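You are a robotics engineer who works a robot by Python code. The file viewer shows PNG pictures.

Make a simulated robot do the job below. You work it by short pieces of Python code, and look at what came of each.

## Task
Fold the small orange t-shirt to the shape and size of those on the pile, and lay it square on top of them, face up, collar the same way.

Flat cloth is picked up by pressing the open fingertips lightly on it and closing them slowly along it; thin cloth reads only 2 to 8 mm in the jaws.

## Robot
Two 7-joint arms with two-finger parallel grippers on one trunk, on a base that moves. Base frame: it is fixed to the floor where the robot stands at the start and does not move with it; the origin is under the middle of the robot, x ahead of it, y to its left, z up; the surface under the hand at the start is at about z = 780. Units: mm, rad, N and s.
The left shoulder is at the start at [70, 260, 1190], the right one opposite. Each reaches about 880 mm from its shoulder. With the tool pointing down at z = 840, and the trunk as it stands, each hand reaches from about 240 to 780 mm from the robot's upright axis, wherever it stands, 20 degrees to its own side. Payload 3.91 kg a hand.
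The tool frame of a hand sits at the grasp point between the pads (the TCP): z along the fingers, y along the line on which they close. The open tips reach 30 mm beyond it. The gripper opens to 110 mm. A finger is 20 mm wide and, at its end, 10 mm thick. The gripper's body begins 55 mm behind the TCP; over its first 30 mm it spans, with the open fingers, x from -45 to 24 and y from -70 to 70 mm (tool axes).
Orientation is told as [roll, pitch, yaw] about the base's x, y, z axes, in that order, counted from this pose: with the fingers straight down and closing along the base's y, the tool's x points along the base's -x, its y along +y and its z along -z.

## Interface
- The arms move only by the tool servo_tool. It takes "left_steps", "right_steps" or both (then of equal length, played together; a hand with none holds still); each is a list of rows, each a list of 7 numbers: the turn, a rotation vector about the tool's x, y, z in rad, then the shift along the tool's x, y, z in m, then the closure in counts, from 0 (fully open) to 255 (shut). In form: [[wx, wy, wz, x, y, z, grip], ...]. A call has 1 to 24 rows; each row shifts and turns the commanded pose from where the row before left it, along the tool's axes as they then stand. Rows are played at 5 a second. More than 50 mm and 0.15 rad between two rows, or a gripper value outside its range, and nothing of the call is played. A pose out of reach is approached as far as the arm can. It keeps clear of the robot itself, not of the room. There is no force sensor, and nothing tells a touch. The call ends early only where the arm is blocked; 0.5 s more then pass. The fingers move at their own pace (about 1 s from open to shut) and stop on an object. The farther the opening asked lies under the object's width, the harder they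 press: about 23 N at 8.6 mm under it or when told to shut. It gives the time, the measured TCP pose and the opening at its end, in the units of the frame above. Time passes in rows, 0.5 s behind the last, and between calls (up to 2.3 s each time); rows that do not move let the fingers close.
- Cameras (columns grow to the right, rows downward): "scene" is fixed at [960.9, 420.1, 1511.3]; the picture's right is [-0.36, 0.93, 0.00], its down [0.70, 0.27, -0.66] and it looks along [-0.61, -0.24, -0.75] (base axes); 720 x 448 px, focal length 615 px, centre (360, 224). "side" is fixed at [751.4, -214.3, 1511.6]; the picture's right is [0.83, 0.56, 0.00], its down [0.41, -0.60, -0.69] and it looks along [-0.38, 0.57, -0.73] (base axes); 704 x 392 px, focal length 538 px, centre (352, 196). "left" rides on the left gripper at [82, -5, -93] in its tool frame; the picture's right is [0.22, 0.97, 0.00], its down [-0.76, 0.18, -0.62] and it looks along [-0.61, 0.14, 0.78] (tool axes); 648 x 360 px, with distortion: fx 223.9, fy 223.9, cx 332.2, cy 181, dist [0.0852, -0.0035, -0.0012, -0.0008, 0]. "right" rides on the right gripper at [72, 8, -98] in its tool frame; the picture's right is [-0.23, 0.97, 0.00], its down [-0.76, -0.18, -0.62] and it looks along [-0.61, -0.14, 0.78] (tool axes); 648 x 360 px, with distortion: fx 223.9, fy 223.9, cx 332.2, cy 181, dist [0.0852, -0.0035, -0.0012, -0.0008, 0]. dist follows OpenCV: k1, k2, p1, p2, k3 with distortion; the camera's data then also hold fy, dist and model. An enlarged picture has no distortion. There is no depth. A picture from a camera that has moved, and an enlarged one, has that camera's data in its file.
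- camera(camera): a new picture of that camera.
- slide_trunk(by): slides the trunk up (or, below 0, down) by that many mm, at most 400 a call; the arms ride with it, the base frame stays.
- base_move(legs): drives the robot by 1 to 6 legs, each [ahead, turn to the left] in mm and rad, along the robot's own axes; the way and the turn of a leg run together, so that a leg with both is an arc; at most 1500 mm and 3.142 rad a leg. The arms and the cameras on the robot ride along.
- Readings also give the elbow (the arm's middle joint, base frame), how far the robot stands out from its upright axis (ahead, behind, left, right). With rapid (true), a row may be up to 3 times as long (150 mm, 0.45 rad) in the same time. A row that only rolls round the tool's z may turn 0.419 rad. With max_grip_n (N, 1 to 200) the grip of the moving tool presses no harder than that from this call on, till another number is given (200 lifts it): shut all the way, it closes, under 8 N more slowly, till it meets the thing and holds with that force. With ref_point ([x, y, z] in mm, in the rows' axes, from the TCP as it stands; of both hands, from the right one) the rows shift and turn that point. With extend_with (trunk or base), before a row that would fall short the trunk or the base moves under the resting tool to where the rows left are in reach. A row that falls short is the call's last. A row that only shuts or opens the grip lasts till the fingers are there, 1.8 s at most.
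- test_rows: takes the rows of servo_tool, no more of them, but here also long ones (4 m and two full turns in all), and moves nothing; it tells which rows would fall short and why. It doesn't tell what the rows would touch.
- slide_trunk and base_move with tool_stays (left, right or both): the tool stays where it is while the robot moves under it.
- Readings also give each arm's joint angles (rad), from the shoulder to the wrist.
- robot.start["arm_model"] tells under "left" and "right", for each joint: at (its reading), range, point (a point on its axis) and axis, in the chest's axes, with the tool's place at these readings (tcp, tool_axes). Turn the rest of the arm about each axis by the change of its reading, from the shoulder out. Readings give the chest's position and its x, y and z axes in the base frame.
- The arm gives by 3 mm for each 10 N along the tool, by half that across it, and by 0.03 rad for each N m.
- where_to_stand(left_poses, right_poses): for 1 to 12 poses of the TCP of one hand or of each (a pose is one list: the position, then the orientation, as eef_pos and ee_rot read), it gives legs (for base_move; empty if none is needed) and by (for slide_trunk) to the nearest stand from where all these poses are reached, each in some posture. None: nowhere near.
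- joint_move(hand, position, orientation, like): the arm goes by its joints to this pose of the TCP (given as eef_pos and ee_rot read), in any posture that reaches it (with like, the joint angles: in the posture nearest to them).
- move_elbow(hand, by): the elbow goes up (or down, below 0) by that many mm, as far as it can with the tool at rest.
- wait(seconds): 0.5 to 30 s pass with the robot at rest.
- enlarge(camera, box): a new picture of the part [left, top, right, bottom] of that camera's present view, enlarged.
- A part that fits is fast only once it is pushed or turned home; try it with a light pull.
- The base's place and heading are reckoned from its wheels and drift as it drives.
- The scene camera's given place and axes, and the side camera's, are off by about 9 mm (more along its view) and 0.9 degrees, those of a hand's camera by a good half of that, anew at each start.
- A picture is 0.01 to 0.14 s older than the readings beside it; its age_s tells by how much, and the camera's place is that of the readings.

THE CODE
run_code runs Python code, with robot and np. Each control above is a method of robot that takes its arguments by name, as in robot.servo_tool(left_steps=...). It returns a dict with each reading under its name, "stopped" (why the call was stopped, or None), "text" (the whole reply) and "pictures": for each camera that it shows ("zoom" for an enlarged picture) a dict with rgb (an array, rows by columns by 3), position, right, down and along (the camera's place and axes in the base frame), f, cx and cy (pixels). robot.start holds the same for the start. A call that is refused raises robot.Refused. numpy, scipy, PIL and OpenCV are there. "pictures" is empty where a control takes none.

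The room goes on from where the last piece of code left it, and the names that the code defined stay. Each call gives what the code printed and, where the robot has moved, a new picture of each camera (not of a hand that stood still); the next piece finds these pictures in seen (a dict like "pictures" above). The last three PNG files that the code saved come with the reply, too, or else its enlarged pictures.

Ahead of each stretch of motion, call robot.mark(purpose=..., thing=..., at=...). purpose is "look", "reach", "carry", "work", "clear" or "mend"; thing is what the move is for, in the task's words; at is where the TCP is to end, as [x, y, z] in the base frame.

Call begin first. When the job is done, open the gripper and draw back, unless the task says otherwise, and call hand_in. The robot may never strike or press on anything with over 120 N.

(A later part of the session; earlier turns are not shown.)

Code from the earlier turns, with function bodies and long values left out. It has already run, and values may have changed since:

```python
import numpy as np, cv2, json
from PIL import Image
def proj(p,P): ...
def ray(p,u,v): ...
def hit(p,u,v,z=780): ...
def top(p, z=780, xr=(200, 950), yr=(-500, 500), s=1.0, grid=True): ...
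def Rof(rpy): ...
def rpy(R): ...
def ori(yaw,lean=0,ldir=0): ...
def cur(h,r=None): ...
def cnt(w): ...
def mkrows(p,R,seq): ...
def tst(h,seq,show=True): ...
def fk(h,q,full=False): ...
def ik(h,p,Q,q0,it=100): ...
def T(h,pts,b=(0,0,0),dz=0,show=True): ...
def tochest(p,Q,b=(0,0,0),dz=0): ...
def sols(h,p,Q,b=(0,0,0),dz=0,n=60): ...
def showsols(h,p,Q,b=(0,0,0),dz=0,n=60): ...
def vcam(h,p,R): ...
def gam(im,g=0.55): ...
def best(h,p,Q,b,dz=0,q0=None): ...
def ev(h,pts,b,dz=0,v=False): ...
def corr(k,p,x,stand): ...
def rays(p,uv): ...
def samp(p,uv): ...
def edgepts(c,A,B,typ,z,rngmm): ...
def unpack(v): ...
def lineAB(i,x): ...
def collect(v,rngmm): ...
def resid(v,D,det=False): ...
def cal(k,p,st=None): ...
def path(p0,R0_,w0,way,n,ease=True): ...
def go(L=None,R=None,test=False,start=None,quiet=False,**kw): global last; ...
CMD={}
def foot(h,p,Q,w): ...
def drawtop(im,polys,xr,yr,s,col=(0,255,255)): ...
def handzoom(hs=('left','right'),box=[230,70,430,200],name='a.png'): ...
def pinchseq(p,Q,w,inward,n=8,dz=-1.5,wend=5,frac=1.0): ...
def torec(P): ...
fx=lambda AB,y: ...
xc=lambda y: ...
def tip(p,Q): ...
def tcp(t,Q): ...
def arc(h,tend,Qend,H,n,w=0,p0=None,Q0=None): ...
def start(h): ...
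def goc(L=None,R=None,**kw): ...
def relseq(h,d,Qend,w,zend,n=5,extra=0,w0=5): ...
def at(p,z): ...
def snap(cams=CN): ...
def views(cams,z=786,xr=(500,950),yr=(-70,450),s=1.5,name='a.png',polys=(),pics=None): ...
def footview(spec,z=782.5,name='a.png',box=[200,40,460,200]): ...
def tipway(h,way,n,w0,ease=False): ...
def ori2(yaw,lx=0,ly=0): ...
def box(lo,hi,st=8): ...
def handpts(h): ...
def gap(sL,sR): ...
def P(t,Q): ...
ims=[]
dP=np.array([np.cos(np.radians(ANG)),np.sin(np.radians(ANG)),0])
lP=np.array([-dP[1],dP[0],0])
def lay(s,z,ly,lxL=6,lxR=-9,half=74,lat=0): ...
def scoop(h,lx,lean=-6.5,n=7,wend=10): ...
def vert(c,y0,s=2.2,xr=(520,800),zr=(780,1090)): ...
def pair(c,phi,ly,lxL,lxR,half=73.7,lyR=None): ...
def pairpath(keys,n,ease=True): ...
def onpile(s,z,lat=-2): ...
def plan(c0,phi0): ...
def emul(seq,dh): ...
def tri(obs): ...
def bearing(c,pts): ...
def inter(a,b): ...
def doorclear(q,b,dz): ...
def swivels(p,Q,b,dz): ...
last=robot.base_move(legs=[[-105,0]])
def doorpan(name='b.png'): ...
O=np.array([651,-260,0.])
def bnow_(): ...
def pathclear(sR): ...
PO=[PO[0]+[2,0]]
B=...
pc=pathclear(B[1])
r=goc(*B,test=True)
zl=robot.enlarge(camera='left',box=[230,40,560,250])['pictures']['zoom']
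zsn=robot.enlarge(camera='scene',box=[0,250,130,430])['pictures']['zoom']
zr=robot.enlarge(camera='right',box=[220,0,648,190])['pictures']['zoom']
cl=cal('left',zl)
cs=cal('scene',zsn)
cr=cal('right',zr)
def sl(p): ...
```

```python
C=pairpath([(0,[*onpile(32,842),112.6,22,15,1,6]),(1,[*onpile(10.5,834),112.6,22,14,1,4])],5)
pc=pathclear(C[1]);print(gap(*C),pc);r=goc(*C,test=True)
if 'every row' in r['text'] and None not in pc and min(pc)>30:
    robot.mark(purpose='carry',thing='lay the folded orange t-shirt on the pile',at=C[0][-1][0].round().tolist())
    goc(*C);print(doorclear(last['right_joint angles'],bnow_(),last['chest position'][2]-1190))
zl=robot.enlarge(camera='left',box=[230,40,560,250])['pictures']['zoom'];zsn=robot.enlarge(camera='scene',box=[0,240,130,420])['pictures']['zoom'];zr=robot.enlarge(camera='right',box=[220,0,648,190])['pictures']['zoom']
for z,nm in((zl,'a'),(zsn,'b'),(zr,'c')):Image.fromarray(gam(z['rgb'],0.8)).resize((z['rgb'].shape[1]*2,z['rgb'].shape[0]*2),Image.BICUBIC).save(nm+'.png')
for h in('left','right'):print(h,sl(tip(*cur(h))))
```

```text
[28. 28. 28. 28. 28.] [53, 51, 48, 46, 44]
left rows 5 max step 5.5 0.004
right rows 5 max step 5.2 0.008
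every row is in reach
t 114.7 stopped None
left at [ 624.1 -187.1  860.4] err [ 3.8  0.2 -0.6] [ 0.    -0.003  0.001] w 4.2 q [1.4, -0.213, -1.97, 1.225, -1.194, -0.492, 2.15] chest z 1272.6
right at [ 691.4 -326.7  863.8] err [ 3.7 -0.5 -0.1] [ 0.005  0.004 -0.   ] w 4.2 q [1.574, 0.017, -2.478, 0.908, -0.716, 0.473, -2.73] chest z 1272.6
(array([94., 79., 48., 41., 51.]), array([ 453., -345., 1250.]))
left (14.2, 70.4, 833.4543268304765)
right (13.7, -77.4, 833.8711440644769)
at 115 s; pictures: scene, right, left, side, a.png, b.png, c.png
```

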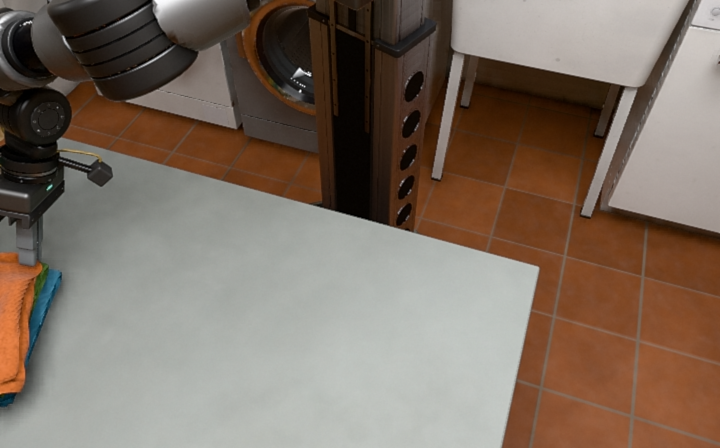

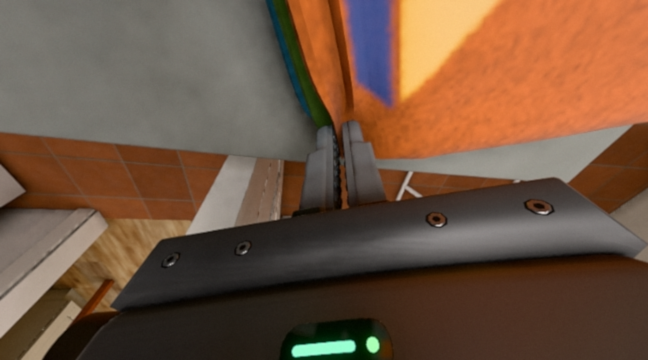

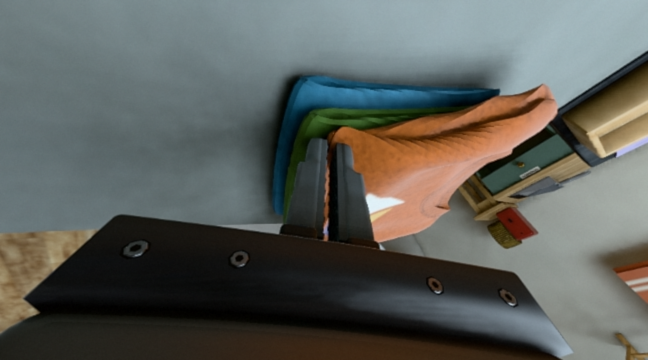

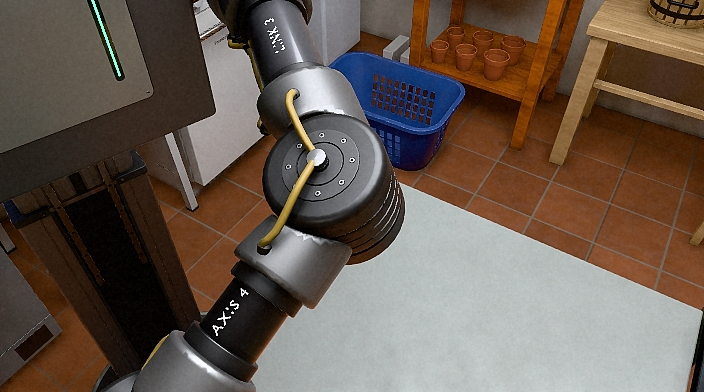

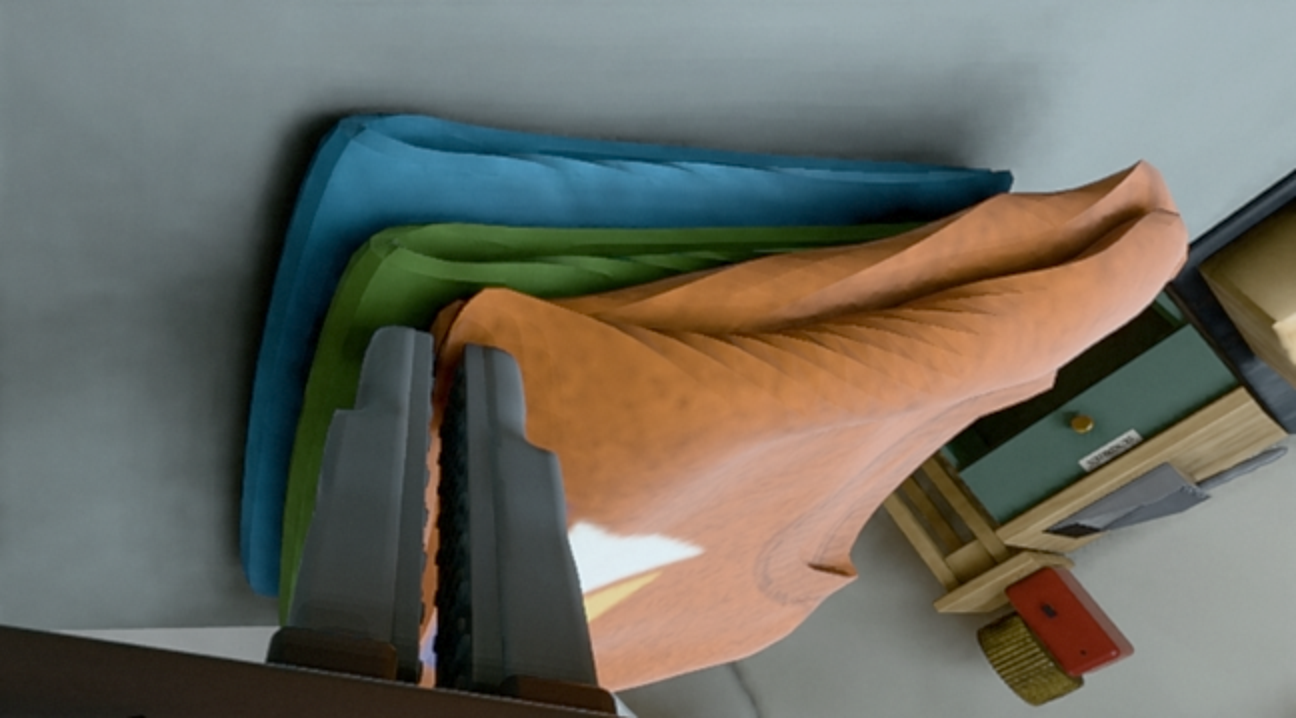

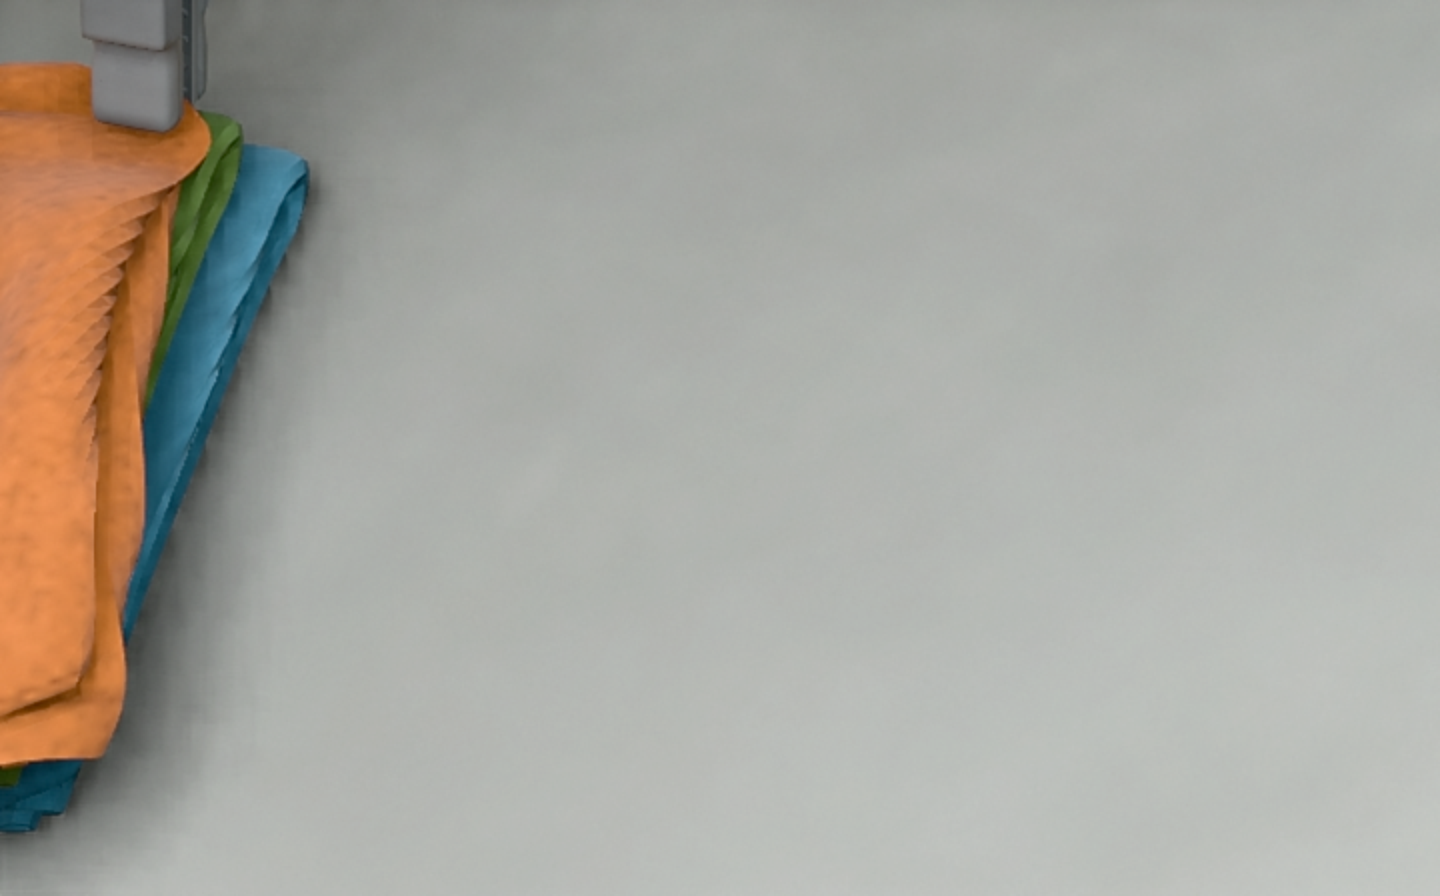

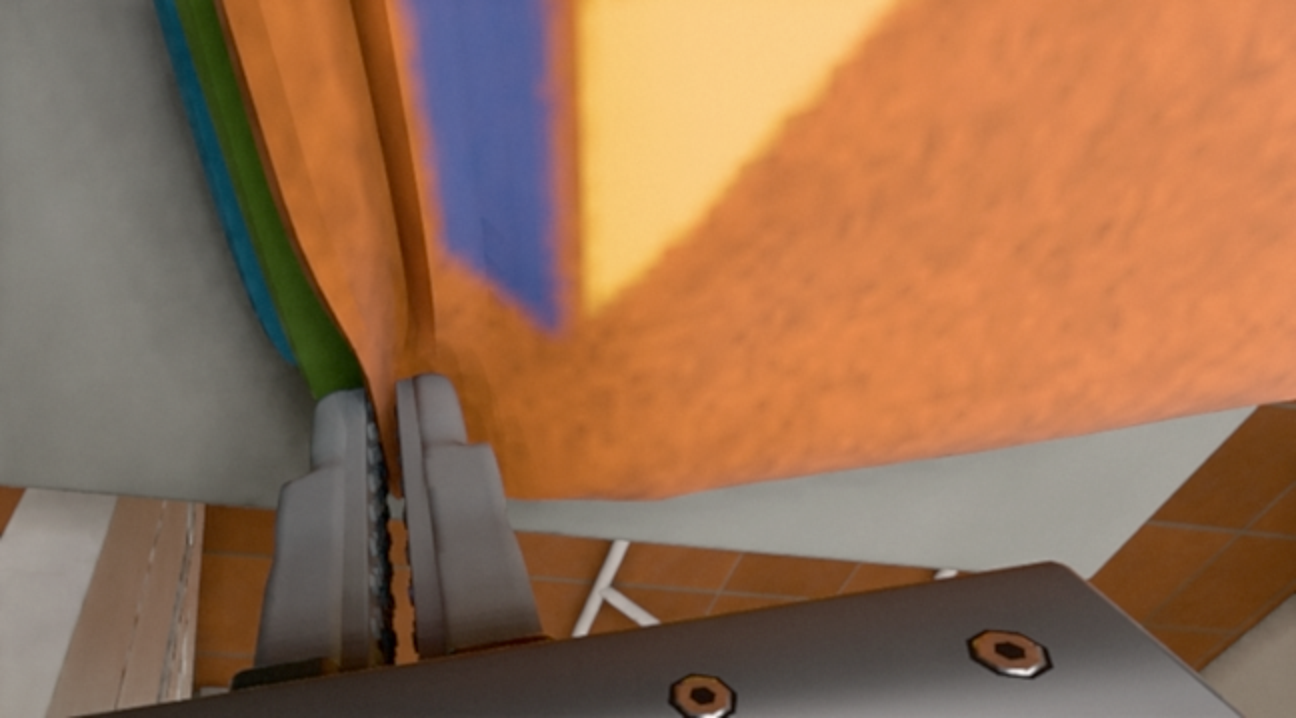

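```python
cl=cal('left',zl);cs=cal('scene',zsn);cr=cal('right',zr)
for nm,a_,b_ in(('top shoulder',(1168,212),(75,688)),('hem corner',(1142,163),(103,755)),('fold corner',(488,290),(208,145)),('green corner',(385,238),(238,128)),('blue corner',(345,122),(306,163))):
    p,e=tri([(cl,a_[0]/2,a_[1]/2),(cs,b_[0]/2,b_[1]/2)]);print(nm,p,sl(p),e)
for z in(828,836,844):print(z,'neck L',sl(hit(cl,1055/2,372/2,z)),'neck R',sl(hit(cl,857/2,574/2,z)),'sail top',sl(hit(cl,703/2,550/2,z)),'right edge',sl(hit(cr,520/2,498/2,z)),sl(hit(cr,900/2,462/2,z)),sl(hit(cr,1290/2,400/2,z)))
print(cl['position'],cr['position'],sl(cl['position']),sl(cr['position']))
```

```text
top shoulder [785. -88. 832.] (189.8, 107.3, 832.0) [np.float64(4.2), np.float64(3.9)]
hem corner [792. -82. 815.] (198.6, 110.1, 815.0) [np.float64(4.9), np.float64(4.7)]
fold corner [ 639. -170.  827.] (23.5, 87.7, 827.0) [np.float64(2.2), np.float64(1.5)]
green corner [ 625. -177.  814.] (7.9, 86.6, 814.0) [np.float64(1.2), np.float64(0.8)]
blue corner [ 619. -169.  792.] (5.4, 96.3, 792.0) [np.float64(0.2), np.float64(0.1)]
828 neck L (235.8, 42.6, 828.0) neck R (268.7, -97.3, 828.0) sail top (143.2, -37.1, 828.0) right edge (39.6, -104.9, 828.0) (126.6, -119.0, 828.0) (213.8, -126.1, 828.0)
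836 neck L (213.0, 53.4, 836.0) neck R (243.2, -74.8, 836.0) sail top (128.2, -19.6, 836.0) right edge (38.2, -99.1, 836.0) (120.2, -112.4, 836.0) (202.4, -119.1, 836.0)
844 neck L (190.2, 64.3, 844.0) neck R (217.6, -52.3, 844.0) sail top (113.1, -2.1, 844.0) right edge (36.8, -93.3, 844.0) (113.8, -105.8, 844.0) (190.9, -112.1, 844.0)
[ 549.55842859 -114.70686473  924.05565765] [ 666.51905108 -258.12789696  967.03996166] (-37.8, 173.1, 924.0556576538962) (15.0, -4.2, 967.0399616580384)
at 115 s; pictures: none, as the robot has not moved
```

```python
tL=tip(*CMD['left']);tR=tip(*CMD['right']);Y=112.6-180;n=18;up=np.array([0,0,1.])
sL=tipway('left',[(1/n,tL-dP*3+up*1,ori2(Y,14,19),12),(4/n,tL-dP*15+up*3,ori2(Y,14,6),34),(6/n,tL-dP*24+up*9,ori2(Y,14,4),34),(8/n,tL-dP*26+up*45,ori2(Y,14,4),45),(1,onpile(70,1000,215),ori2(Y,4,0),110)],n,0)
sR=tipway('right',[(1/n,tR-dP*3+up*0,ori2(Y,1,3),12),(4/n,tR-dP*15+up*1,ori2(Y,1,-1),34),(6/n,tR-dP*23+up*7,ori2(Y,2,-3),34),(8/n,tR-dP*22+up*43+lP*4,ori2(Y,3,-3),45),(1,onpile(45,1020,15),ori2(Y,0,2),110)],n,0)
pc=pathclear(sR);print(gap(sL,sR),pc);r=goc(sL,sR,test=True)
```

```text
[25. 24. 24. 24. 23. 21. 18. 14. 12. 12. 12. 14. 18. 19. 24. 31. 41. 53.] [45, 46, 46, 47, 48, 49, 52, 55, 57, 60, 64, 70, 76, 82, 89, 97, 103, 109]
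left rows 18 max step 30.5 0.076
right rows 18 max step 21.0 0.023
every row is in reach
at 115 s; pictures: scene, side
```

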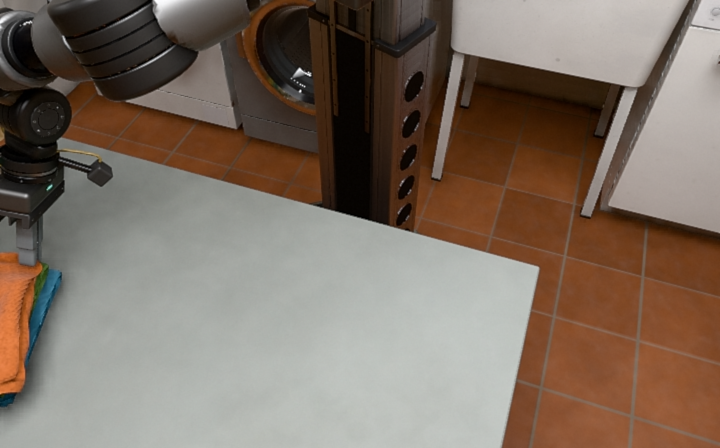

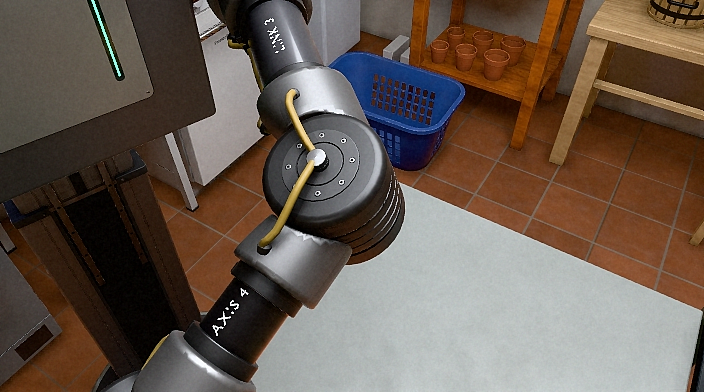

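```python
sL=tipway('left',[(1/n,tL-dP*3+up*1,ori2(Y,14,19),12),(4/n,tL-dP*15+up*3,ori2(Y,14,6),34),(6/n,tL-dP*24+up*9,ori2(Y,15,4),34),(8/n,tL-dP*26+up*45+lP*15,ori2(Y,15,4),45),(1,onpile(80,1000,265),ori2(Y,4,0),110)],n,0)
sR=tipway('right',[(1/n,tR-dP*3+up*0,ori2(Y,1,3),12),(4/n,tR-dP*15+up*1,ori2(Y,1,-1),34),(6/n,tR-dP*23+up*7,ori2(Y,1,-3),34),(8/n,tR-dP*22+up*43+lP*2,ori2(Y,1,-3),45),(1,onpile(85,1025,50),ori2(Y,0,2),110)],n,0)
pc=pathclear(sR);g=gap(sL,sR);print(g,pc);r=goc(sL,sR,test=True)
if 'every row' in r['text'] and None not in pc and min(pc)>30 and g.min()>18:
    robot.mark(purpose='clear',thing='folded orange t-shirt on the pile',at=sL[-1][0].round().tolist())
    goc(sL,sR)
def ptop(c,z,sr=(-40,270),lr=(-150,150),s=2.4):
    ss=np.arange(sr[1],sr[0],-1/s);ll=np.arange(lr[1],lr[0],-1/s);Sg,Lg=np.meshgrid(ss,ll,indexing='ij')
    uv=proj(c,O+Sg[...,None]*dP+Lg[...,None]*lP+[0,0,z]).astype(np.float32)
    im=cv2.remap(np.ascontiguousarray(c['rgb']),uv[...,0],uv[...,1],cv2.INTER_CUBIC)
    for a in range(0,sr[1],50):r=int((sr[1]-a)*s);im[r,::4]=(255,255,0);cv2.putText(im,str(a),(2,r-2),0,0.4,(255,255,255),1)
    for a in range(-100,lr[1],50):q=int((lr[1]-a)*s);im[::4,q]=(255,255,0);cv2.putText(im,str(a),(q+2,12),0,0.4,(255,255,255),1)
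    return drawtop(im,[[sl([*p,0])[:2] for p in PO[0]]],sr,lr,s)
def pilezoom(h):
    c=cal(h,robot.camera(camera=h)['pictures'][h]);uv=proj(c,np.array([O+dP*a+lP*b_+[0,0,z] for a in(-25,250) for b_ in(-125,125) for z in(785,845)]))
    lo=np.maximum(uv.min(0),0);hi=np.minimum(uv.max(0),c['rgb'].shape[1::-1]);return cal(h,robot.enlarge(camera=h,box=[int(lo[0]),int(lo[1]),int(hi[0]),int(hi[1])])['pictures']['zoom'])
ZL,ZR=pilezoom('left'),pilezoom('right')
Image.fromarray(np.hstack([ptop(ZL,832),ptop(ZR,832)])).save('a.png')
Image.fromarray(np.vstack([ZL['rgb'],ZR['rgb']])).resize((1296,1436),Image.BICUBIC).save('b.png');print(sl(ZL['position']),sl(ZR['position']))
```

```text
[25. 24. 24. 24. 25. 26. 31. 39. 43. 47. 49. 51. 53. 55. 56. 58. 61. 63.] [45, 46, 46, 47, 46, 47, 48, 49, 50, 55, 62, 73, 82, 93, 103, 113, 126, 142]
left rows 18 max step 31.4 0.076
right rows 18 max step 29.4 0.023
every row is in reach
t 119.5 stopped None
left at [ 626.2   16.8 1028.1] err [ 4.  -0.5 -1.8] [ 0.002  0.004 -0.002] w 110.0 q [1.834, 0.407, -1.899, 1.943, -1.223, 0.106, 2.25] chest z 1272.3
right at [ 712.  -182.1 1052.7] err [ 2.7 -0.5 -2.3] [ 0.002  0.001 -0.002] w 110.0 q [1.906, -0.216, -2.342, 0.963, -0.965, 0.716, -2.576] chest z 1272.3
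(70.9, 354.4, 1122.3208169430636) (92.9, 120.7, 1157.595085015136)
at 120 s; pictures: scene, right, left, side, a.png, b.png
```

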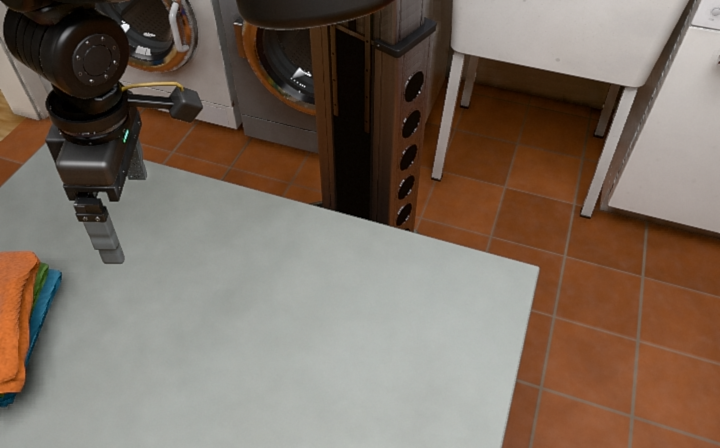

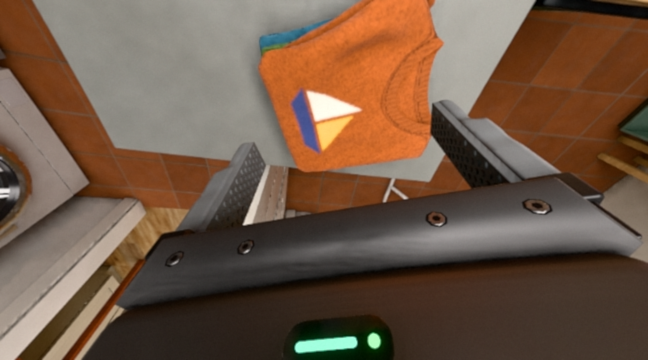

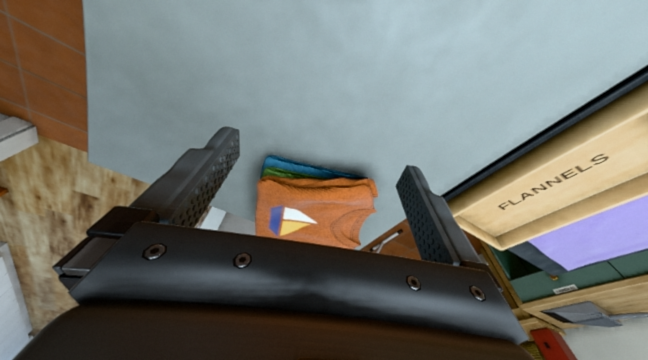

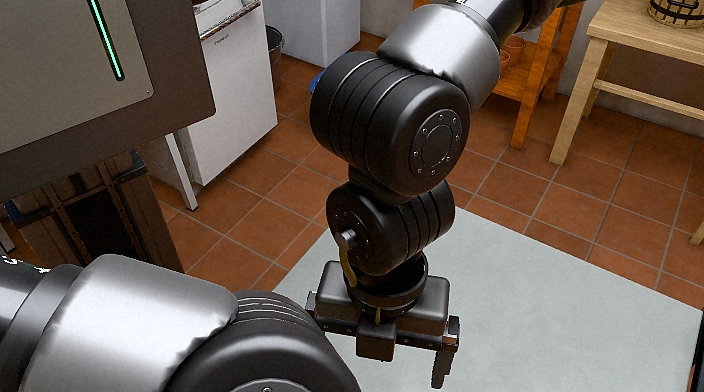

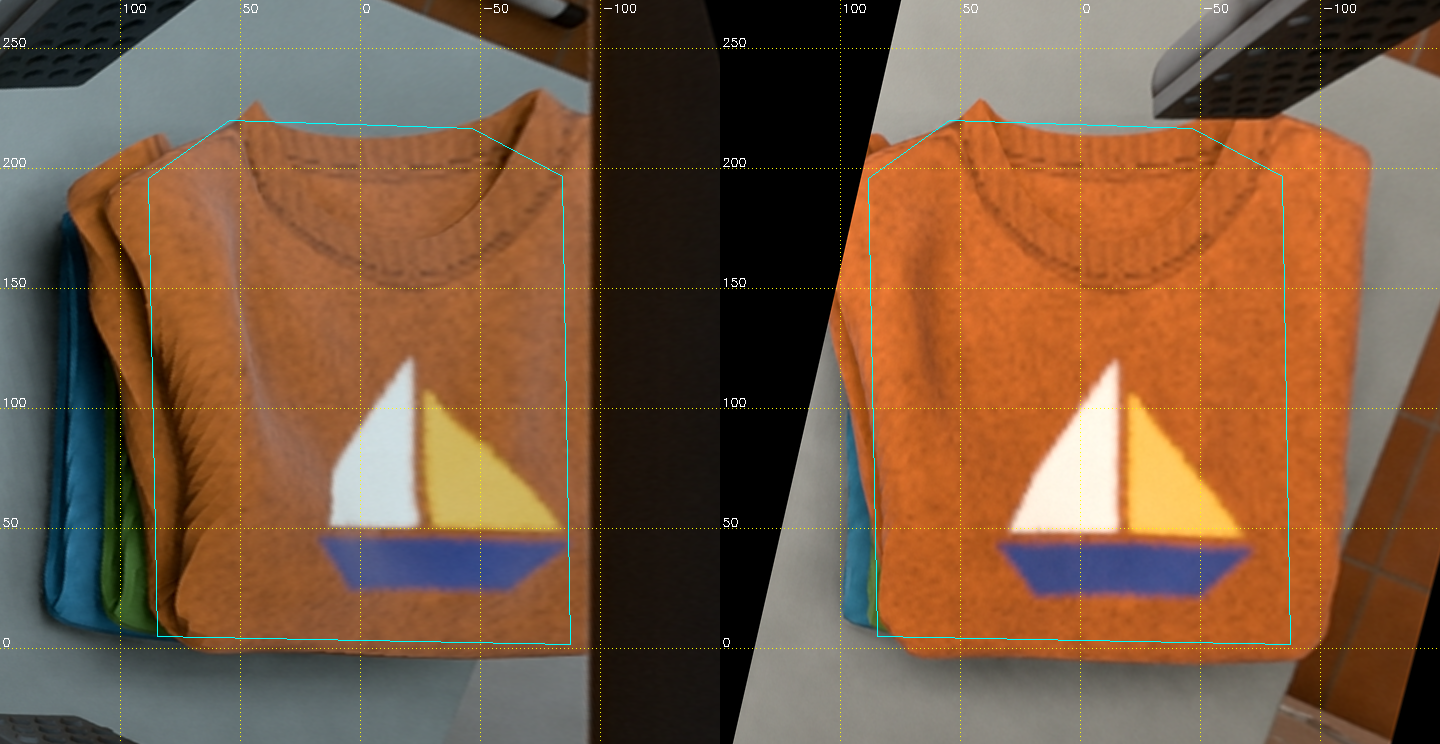

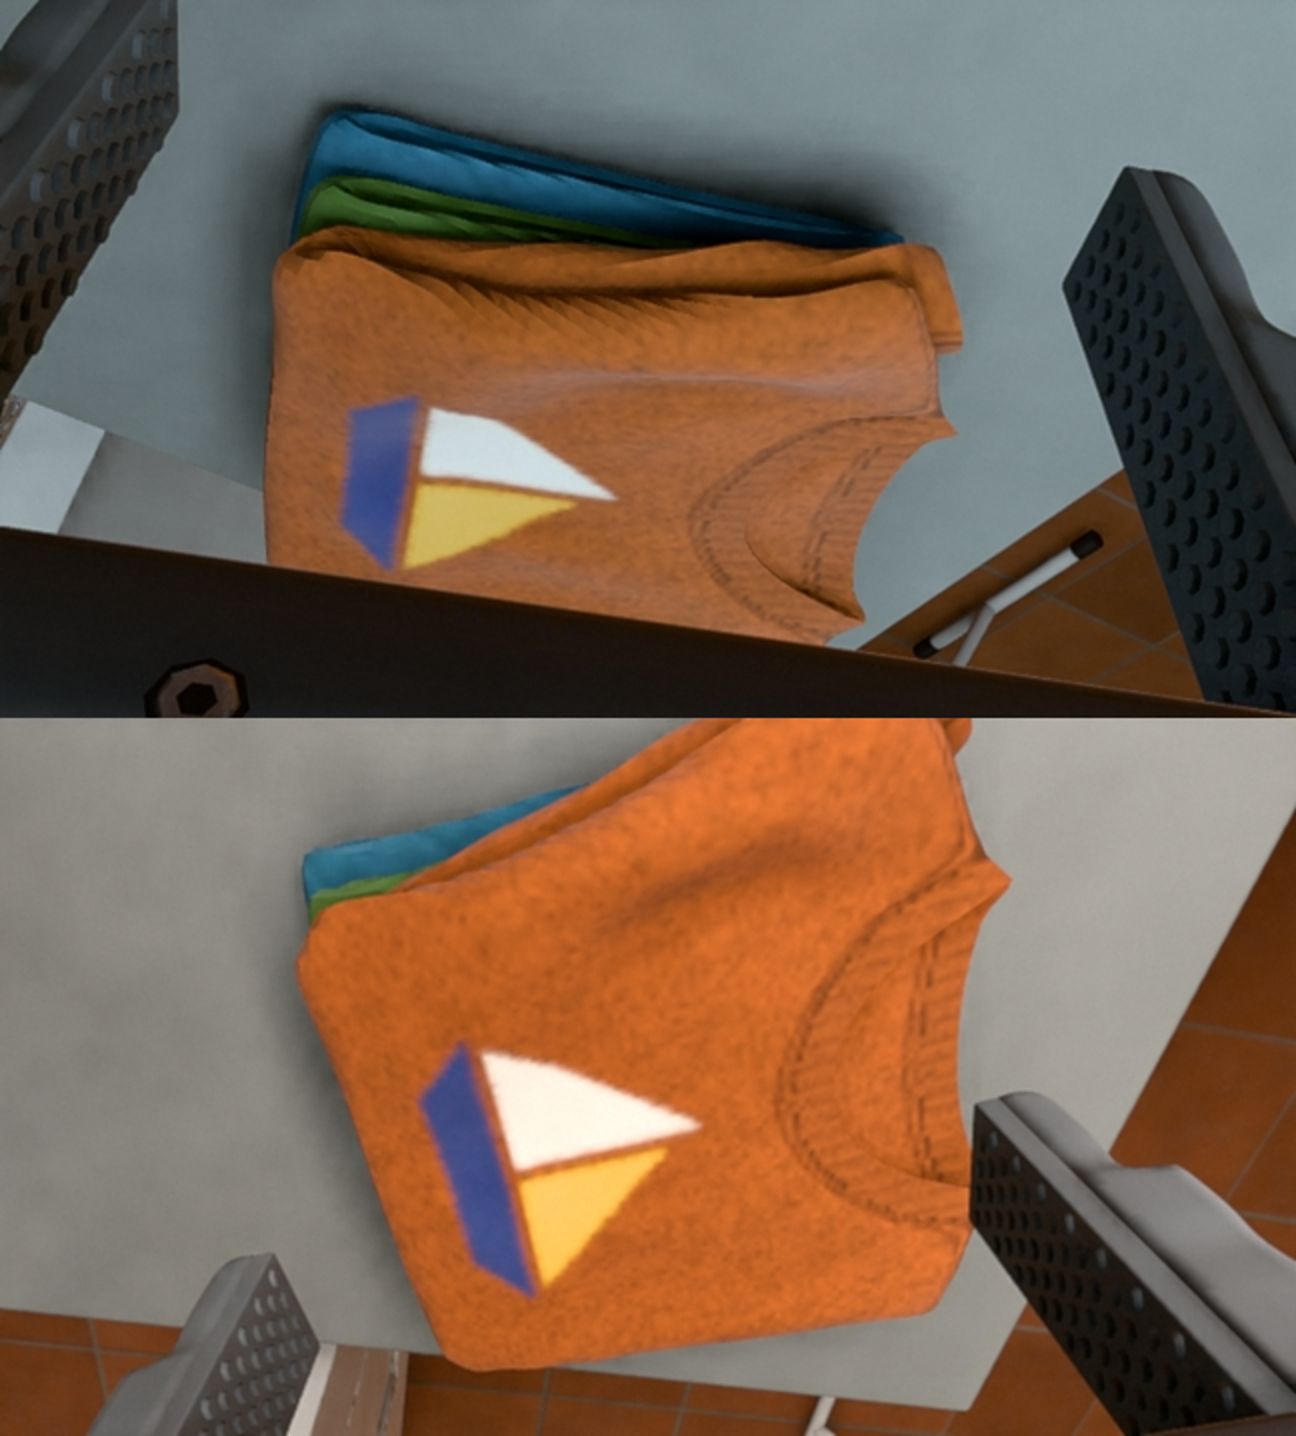

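```python
def tiles(h,boxes):return [cal(h,robot.enlarge(camera=h,box=b)['pictures']['zoom']) for b in boxes]
def rect(cs,z,sr,lr,s):
    ss=np.arange(sr[1],sr[0],-1/s);ll=np.arange(lr[1],lr[0],-1/s);Sg,Lg=np.meshgrid(ss,ll,indexing='ij')
    Pw=O+Sg[...,None]*dP+Lg[...,None]*lP+[0,0,z];out=np.zeros(Sg.shape,np.float32)
    for c in cs:
        uv=(proj(c,Pw)-0.5).astype(np.float32);H_,W_=c['rgb'].shape[:2];m=(uv[...,0]>2)&(uv[...,0]<W_-3)&(uv[...,1]>2)&(uv[...,1]<H_-3)
        if 'g' not in c:c['g']=np.log(c['rgb'].astype(np.float32).sum(-1)+10)
        out[m]=cv2.remap(c['g'],uv[...,0],uv[...,1],cv2.INTER_LINEAR)[m]
    return out
def hmap(TL,TR,sr=(-20,240),lr=(-135,135),s=1.5,zs=np.arange(806,872,1.)):
    sc=[]
    for z in zs:
        a,b=rect(TL,z,sr,lr,s),rect(TR,z,sr,lr,s);G=lambda x,k:cv2.GaussianBlur(x,(0,0),k*s)
        a=G(a,0.7)-G(a,3);b=G(b,0.7)-G(b,3);a/=np.sqrt(G(a*a,4))+1e-3;b/=np.sqrt(G(b*b,4))+1e-3
        sc.append(G(a*b,5)/np.sqrt(G(a*a,5)*G(b*b,5)+1e-6))
    sc=np.array(sc);return zs[sc.argmax(0)],sc.max(0)
TL=tiles('left',[[245,160,385,260],[245,165,330,240],[305,170,390,255]]);TR=tiles('right',[[245,0,455,185],[250,20,370,110],[330,0,450,90],[270,90,380,180],[340,70,450,170]])
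Hm,Cm=hmap(TL,TR)
def showH(Hm,Cm,c,name,sr=(-20,240),lr=(-135,135),s=1.5):
    col=cv2.applyColorMap(np.clip((Hm-812)*255/55,0,255).astype(np.uint8),cv2.COLORMAP_JET)[...,::-1].copy();col[Cm<0.45]=0
    Image.fromarray(np.hstack([cv2.resize(col,None,fx=2,fy=2),ptop(c,842,sr,lr,2*s)])).save(name)
    print('  s\\lat',list(range(100,-121,-20)))
    for a in range(210,0,-20):print(a,[int(Hm[int((sr[1]-a)*s),int((lr[1]-l)*s)]) if Cm[int((sr[1]-a)*s),int((lr[1]-l)*s)]>0.45 else '  -' for l in range(100,-121,-20)])
showH(Hm,Cm,ZR,'a.png')
```

```text
  s\lat [100, 80, 60, 40, 20, 0, -20, -40, -60, -80, -100, -120]
210 ['  -', '  -', 834, 833, 828, 828, 828, 829, 837, '  -', 808, '  -']
190 [818, '  -', 837, 834, '  -', 831, 831, 831, 841, '  -', '  -', '  -']
170 ['  -', 851, '  -', 836, 837, '  -', 838, 839, 843, '  -', '  -', '  -']
150 [819, 856, '  -', 841, 841, 840, 840, 841, 843, '  -', '  -', '  -']
130 [813, 856, '  -', '  -', 841, 839, 840, 841, 843, '  -', '  -', 819]
110 [843, 858, '  -', '  -', 841, 839, 839, 843, 843, '  -', '  -', '  -']
90 [827, 817, '  -', '  -', 840, 839, 840, 845, 844, '  -', '  -', '  -']
70 [854, 820, 818, '  -', 842, 840, 840, 849, 847, '  -', '  -', '  -']
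50 [820, 809, '  -', '  -', 858, 865, 863, 855, '  -', '  -', '  -', '  -']
30 [831, 826, '  -', '  -', 870, 859, '  -', '  -', '  -', '  -', '  -', 818]
10 ['  -', 841, 862, 870, 869, '  -', '  -', '  -', '  -', '  -', '  -', '  -']
at 120 s; pictures: a.png
```

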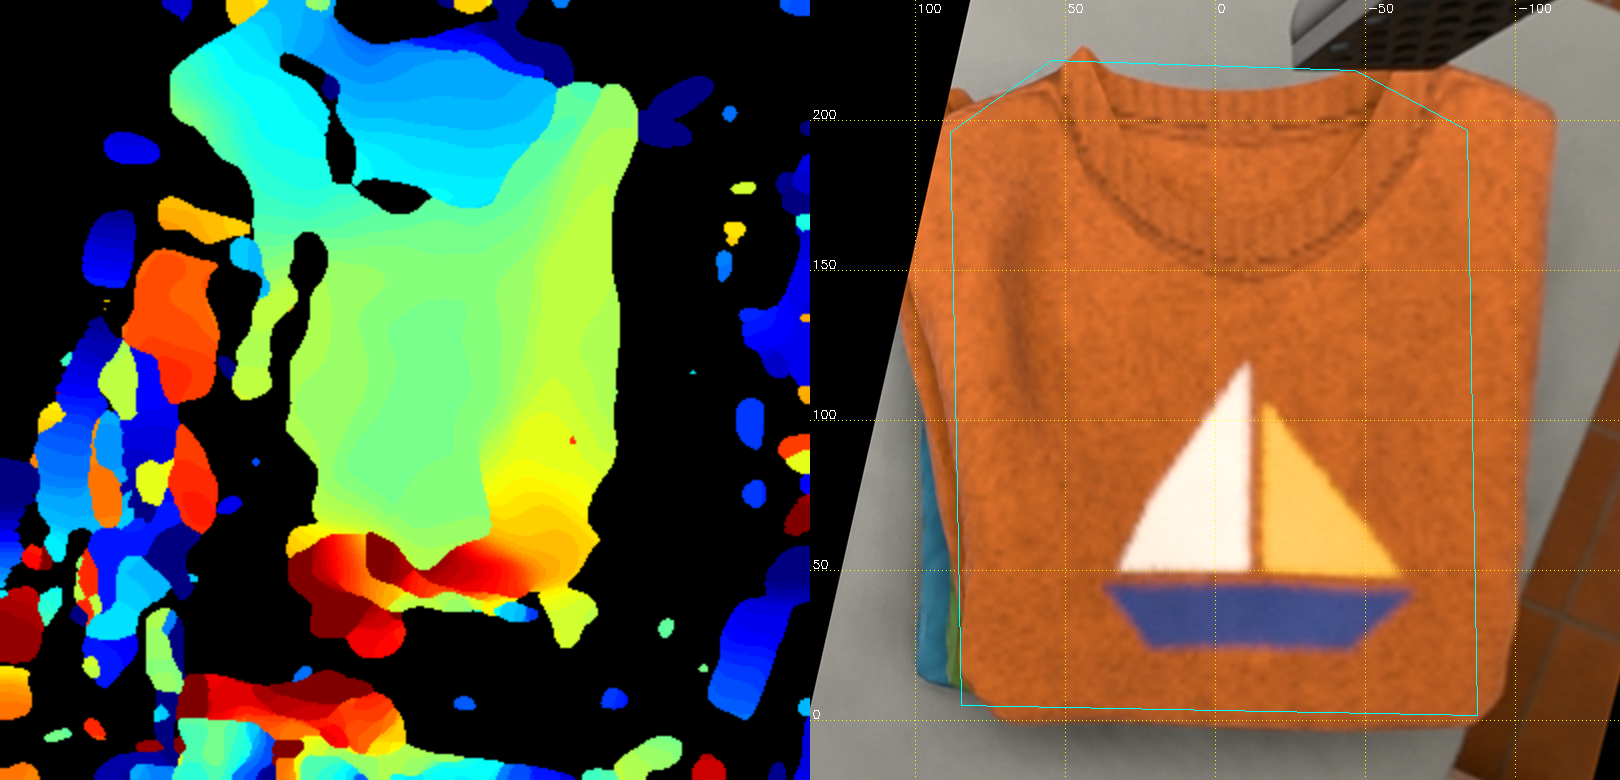

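```python
import inspect
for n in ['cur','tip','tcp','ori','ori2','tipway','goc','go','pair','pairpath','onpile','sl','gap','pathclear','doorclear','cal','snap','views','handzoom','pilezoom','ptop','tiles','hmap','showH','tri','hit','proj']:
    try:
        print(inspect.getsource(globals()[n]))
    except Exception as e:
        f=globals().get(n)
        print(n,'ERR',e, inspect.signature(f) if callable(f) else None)
```

```text
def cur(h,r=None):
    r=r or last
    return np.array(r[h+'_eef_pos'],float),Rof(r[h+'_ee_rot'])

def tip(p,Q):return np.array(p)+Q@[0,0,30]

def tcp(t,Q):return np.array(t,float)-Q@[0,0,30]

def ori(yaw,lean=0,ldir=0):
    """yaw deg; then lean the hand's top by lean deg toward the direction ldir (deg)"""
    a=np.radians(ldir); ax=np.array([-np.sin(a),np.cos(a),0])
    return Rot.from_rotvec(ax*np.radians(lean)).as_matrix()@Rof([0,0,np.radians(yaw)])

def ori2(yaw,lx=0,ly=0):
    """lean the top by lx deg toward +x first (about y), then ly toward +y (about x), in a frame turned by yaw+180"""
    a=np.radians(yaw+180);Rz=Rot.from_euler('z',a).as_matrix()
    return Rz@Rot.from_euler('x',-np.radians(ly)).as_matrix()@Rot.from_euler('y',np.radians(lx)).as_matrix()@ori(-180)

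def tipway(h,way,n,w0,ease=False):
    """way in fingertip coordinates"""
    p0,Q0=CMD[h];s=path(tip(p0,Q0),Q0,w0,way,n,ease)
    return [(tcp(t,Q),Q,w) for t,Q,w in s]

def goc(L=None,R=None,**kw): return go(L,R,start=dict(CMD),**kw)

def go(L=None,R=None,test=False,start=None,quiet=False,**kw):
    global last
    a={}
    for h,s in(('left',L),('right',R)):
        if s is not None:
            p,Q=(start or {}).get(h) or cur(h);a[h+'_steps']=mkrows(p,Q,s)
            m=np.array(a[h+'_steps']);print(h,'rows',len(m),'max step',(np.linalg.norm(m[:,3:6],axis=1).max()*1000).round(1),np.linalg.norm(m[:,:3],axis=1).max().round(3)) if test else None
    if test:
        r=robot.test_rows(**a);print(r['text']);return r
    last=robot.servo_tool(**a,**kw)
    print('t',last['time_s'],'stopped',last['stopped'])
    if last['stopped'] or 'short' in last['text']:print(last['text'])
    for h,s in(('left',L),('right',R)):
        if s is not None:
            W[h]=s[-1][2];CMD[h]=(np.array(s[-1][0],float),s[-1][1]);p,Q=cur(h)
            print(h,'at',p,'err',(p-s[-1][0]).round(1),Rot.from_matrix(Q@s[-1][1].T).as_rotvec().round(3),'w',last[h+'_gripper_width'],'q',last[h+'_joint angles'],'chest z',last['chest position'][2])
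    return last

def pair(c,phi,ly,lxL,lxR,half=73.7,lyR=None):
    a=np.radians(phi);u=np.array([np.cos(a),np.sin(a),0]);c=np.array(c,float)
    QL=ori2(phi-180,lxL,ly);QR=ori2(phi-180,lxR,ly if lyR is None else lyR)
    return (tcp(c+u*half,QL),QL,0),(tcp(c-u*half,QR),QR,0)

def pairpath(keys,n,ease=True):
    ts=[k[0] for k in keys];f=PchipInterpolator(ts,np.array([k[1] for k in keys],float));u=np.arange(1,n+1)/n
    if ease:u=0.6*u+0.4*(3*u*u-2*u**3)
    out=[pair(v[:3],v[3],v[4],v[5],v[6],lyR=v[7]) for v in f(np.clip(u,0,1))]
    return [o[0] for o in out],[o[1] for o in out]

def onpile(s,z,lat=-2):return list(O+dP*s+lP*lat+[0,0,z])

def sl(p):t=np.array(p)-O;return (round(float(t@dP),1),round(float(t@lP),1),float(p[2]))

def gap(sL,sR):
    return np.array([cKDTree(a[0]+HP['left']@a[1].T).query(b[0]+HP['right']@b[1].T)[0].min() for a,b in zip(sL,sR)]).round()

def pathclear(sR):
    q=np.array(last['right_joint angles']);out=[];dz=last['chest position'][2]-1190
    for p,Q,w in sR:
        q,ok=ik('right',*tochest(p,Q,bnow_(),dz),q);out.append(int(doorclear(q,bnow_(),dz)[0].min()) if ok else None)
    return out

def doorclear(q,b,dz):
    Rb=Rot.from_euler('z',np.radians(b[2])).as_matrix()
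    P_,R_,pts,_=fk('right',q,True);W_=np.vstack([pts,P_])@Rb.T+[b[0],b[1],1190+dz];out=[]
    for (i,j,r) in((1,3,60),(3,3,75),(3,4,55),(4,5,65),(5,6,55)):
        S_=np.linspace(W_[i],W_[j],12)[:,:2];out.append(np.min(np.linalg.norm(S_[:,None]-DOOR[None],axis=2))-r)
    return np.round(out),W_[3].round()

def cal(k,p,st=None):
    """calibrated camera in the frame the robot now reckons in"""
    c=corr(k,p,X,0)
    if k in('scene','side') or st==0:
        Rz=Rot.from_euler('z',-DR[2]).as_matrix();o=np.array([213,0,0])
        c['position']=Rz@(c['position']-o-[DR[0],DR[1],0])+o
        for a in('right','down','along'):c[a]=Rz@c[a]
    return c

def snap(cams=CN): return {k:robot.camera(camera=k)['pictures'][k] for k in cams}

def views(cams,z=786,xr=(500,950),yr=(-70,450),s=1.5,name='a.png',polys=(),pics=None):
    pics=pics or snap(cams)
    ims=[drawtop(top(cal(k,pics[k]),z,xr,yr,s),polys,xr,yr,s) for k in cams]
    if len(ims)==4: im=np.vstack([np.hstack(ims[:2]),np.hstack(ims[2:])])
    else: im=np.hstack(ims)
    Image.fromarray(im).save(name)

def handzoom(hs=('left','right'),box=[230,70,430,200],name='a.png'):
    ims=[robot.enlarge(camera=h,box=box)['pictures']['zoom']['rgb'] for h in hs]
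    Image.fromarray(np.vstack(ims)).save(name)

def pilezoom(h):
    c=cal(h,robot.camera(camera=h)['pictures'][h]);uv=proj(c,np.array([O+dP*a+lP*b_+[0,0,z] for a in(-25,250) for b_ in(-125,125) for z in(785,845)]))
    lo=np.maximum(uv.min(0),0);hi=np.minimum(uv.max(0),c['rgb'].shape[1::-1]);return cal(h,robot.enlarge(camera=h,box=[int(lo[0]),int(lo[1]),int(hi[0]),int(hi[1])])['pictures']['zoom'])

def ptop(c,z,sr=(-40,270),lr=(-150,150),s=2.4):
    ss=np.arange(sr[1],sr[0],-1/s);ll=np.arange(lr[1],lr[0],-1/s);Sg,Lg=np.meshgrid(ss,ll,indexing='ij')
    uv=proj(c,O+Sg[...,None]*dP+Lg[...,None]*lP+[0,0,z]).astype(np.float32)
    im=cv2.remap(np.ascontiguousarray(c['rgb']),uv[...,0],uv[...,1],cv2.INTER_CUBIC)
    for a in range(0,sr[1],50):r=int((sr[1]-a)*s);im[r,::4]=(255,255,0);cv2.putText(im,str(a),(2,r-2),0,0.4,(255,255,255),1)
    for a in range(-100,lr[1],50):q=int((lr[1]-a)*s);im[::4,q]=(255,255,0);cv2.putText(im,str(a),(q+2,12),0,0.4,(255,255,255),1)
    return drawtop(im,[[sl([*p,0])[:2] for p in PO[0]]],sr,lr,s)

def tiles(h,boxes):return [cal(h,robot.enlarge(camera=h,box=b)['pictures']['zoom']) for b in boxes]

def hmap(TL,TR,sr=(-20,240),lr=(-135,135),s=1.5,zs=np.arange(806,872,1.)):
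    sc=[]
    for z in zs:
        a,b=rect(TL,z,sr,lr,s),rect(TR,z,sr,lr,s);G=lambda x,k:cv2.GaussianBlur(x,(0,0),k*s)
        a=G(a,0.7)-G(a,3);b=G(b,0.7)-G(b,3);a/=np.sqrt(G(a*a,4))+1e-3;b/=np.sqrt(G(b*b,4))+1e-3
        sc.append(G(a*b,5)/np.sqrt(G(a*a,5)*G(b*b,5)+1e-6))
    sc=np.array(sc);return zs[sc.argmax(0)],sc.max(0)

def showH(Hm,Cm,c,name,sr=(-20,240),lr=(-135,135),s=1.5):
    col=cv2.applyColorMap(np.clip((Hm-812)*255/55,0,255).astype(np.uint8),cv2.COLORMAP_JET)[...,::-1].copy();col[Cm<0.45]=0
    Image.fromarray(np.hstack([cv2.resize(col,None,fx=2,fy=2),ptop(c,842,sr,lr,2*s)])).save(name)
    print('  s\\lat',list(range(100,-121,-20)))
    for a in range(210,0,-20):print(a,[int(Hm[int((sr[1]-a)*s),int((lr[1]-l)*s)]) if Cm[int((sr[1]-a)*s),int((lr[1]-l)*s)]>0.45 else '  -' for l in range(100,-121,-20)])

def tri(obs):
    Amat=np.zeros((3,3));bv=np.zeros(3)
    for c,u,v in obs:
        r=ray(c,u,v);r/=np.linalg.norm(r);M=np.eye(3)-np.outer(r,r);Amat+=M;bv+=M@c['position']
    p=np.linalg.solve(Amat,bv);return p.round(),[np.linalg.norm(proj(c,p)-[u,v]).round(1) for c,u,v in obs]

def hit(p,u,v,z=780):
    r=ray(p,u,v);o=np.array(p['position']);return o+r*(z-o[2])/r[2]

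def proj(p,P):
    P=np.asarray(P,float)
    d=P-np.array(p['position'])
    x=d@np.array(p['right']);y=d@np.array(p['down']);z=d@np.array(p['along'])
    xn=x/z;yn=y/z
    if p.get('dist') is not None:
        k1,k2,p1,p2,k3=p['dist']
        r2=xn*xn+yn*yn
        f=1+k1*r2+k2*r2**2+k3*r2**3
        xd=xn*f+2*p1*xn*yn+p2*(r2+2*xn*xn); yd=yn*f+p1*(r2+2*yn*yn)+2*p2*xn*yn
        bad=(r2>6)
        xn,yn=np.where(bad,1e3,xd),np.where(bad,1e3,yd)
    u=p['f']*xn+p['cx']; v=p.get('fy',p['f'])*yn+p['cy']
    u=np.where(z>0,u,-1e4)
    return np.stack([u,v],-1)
at 120 s; pictures: none, as the robot has not moved
```

```python
zl=pilezoom('left');zr=pilezoom('right');zs_=pilezoom('scene');zd=pilezoom('side')
def pad(im,h,w):
    o=np.zeros((h,w,3),np.uint8);o[:im.shape[0],:im.shape[1]]=im;return o
ims=[z['rgb'] for z in (zl,zr,zs_,zd)];print([i.shape for i in ims])
h=max(i.shape[0] for i in ims);w=max(i.shape[1] for i in ims)
Image.fromarray(np.vstack([np.hstack([pad(ims[0],h,w),pad(ims[1],h,w)]),np.hstack([pad(ims[2],h,w),pad(ims[3],h,w)])])).save('a.png')
Image.fromarray(np.hstack([ptop(zl,835),ptop(zr,835)])).save('b.png')
ps=snap(['scene','side'])
Image.fromarray(np.vstack([ps['scene']['rgb'],pad(ps['side']['rgb'],392,720)])).save('c.png')
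print(last['text'])
```

```text
Traceback (most recent call last):
  File "code80", line 1, in <module>
    zl=pilezoom('left');zr=pilezoom('right');zs_=pilezoom('scene');zd=pilezoom('side')
                                                                      ~~~~~~~~^^^^^^^^
  File "code77", line 17, in pilezoom
    lo=np.maximum(uv.min(0),0);hi=np.minimum(uv.max(0),c['rgb'].shape[1::-1]);return cal(h,robot.enlarge(camera=h,box=[int(lo[0]),int(lo[1]),int(hi[0]),int(hi[1])])['pictures']['zoom'])
                                                                                           ~~~~~~~~~~~~~^^^^^^^^^^^^^^^^^^^^^^^^^^^^^^^^^^^^^^^^^^^^^^^^^^^^^^^^^^^^
Refused: 539 is not a number from 0 to 392
at 120 s; pictures: 296_zoom.png, 298_zoom.png, 300_zoom.png
```

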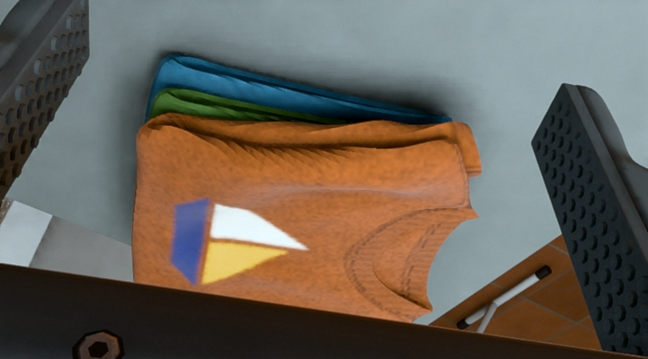

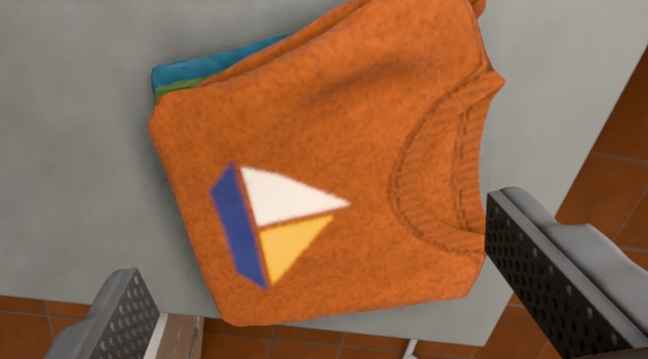

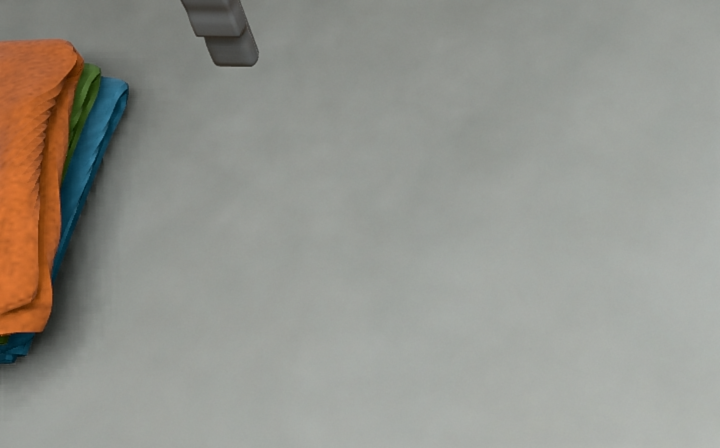

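```python
Image.fromarray(np.hstack([ptop(zl,835),ptop(zr,835)])).save('b.png')
ps=snap(['scene','side','left','right'])
def pad(im,h,w):
    o=np.zeros((h,w,3),np.uint8);o[:im.shape[0],:im.shape[1]]=im;return o
Image.fromarray(np.vstack([np.hstack([ps['scene']['rgb'],pad(ps['side']['rgb'],448,720)]),np.hstack([pad(ps['left']['rgb'],360,720),pad(ps['right']['rgb'],360,720)])])).save('c.png')
print(last['text'])
```

```text
time_s: 119.5
left_eef_pos: [626.2, 16.8, 1028.1]
left_ee_rot: [-0.003, -0.066, -1.178]
left_gripper_width: 110.0
left_joint angles: [1.834, 0.407, -1.899, 1.943, -1.223, 0.106, 2.25]
left_elbow: [635.0, 261.0, 1356.0]
right_eef_pos: [712.0, -182.1, 1052.7]
right_ee_rot: [0.035, 0.002, -1.178]
right_gripper_width: 110.0
right_joint angles: [1.906, -0.216, -2.342, 0.963, -0.965, 0.716, -2.576]
right_elbow: [460.0, -250.0, 1372.0]
left joints allow a turn about the tool's z of: [5.411, -0.698]
right joints allow a turn about the tool's z of: [5.934, -0.524]
trunk travel left (down, up): [-782.0, 158.0]
robot x, y, heading: [111.6, 37.6, -0.338]
stands out: [700.0, 280.0, 450.0, 330.0]
chest position: [113.5, 36.0, 1272.3]
chest axes: [[0.9451, -0.3268, -0.0004], [0.3268, 0.9451, 0.0004], [0.0002, -0.0005, 1.0]]
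at 120 s; pictures: b.png, c.png
```

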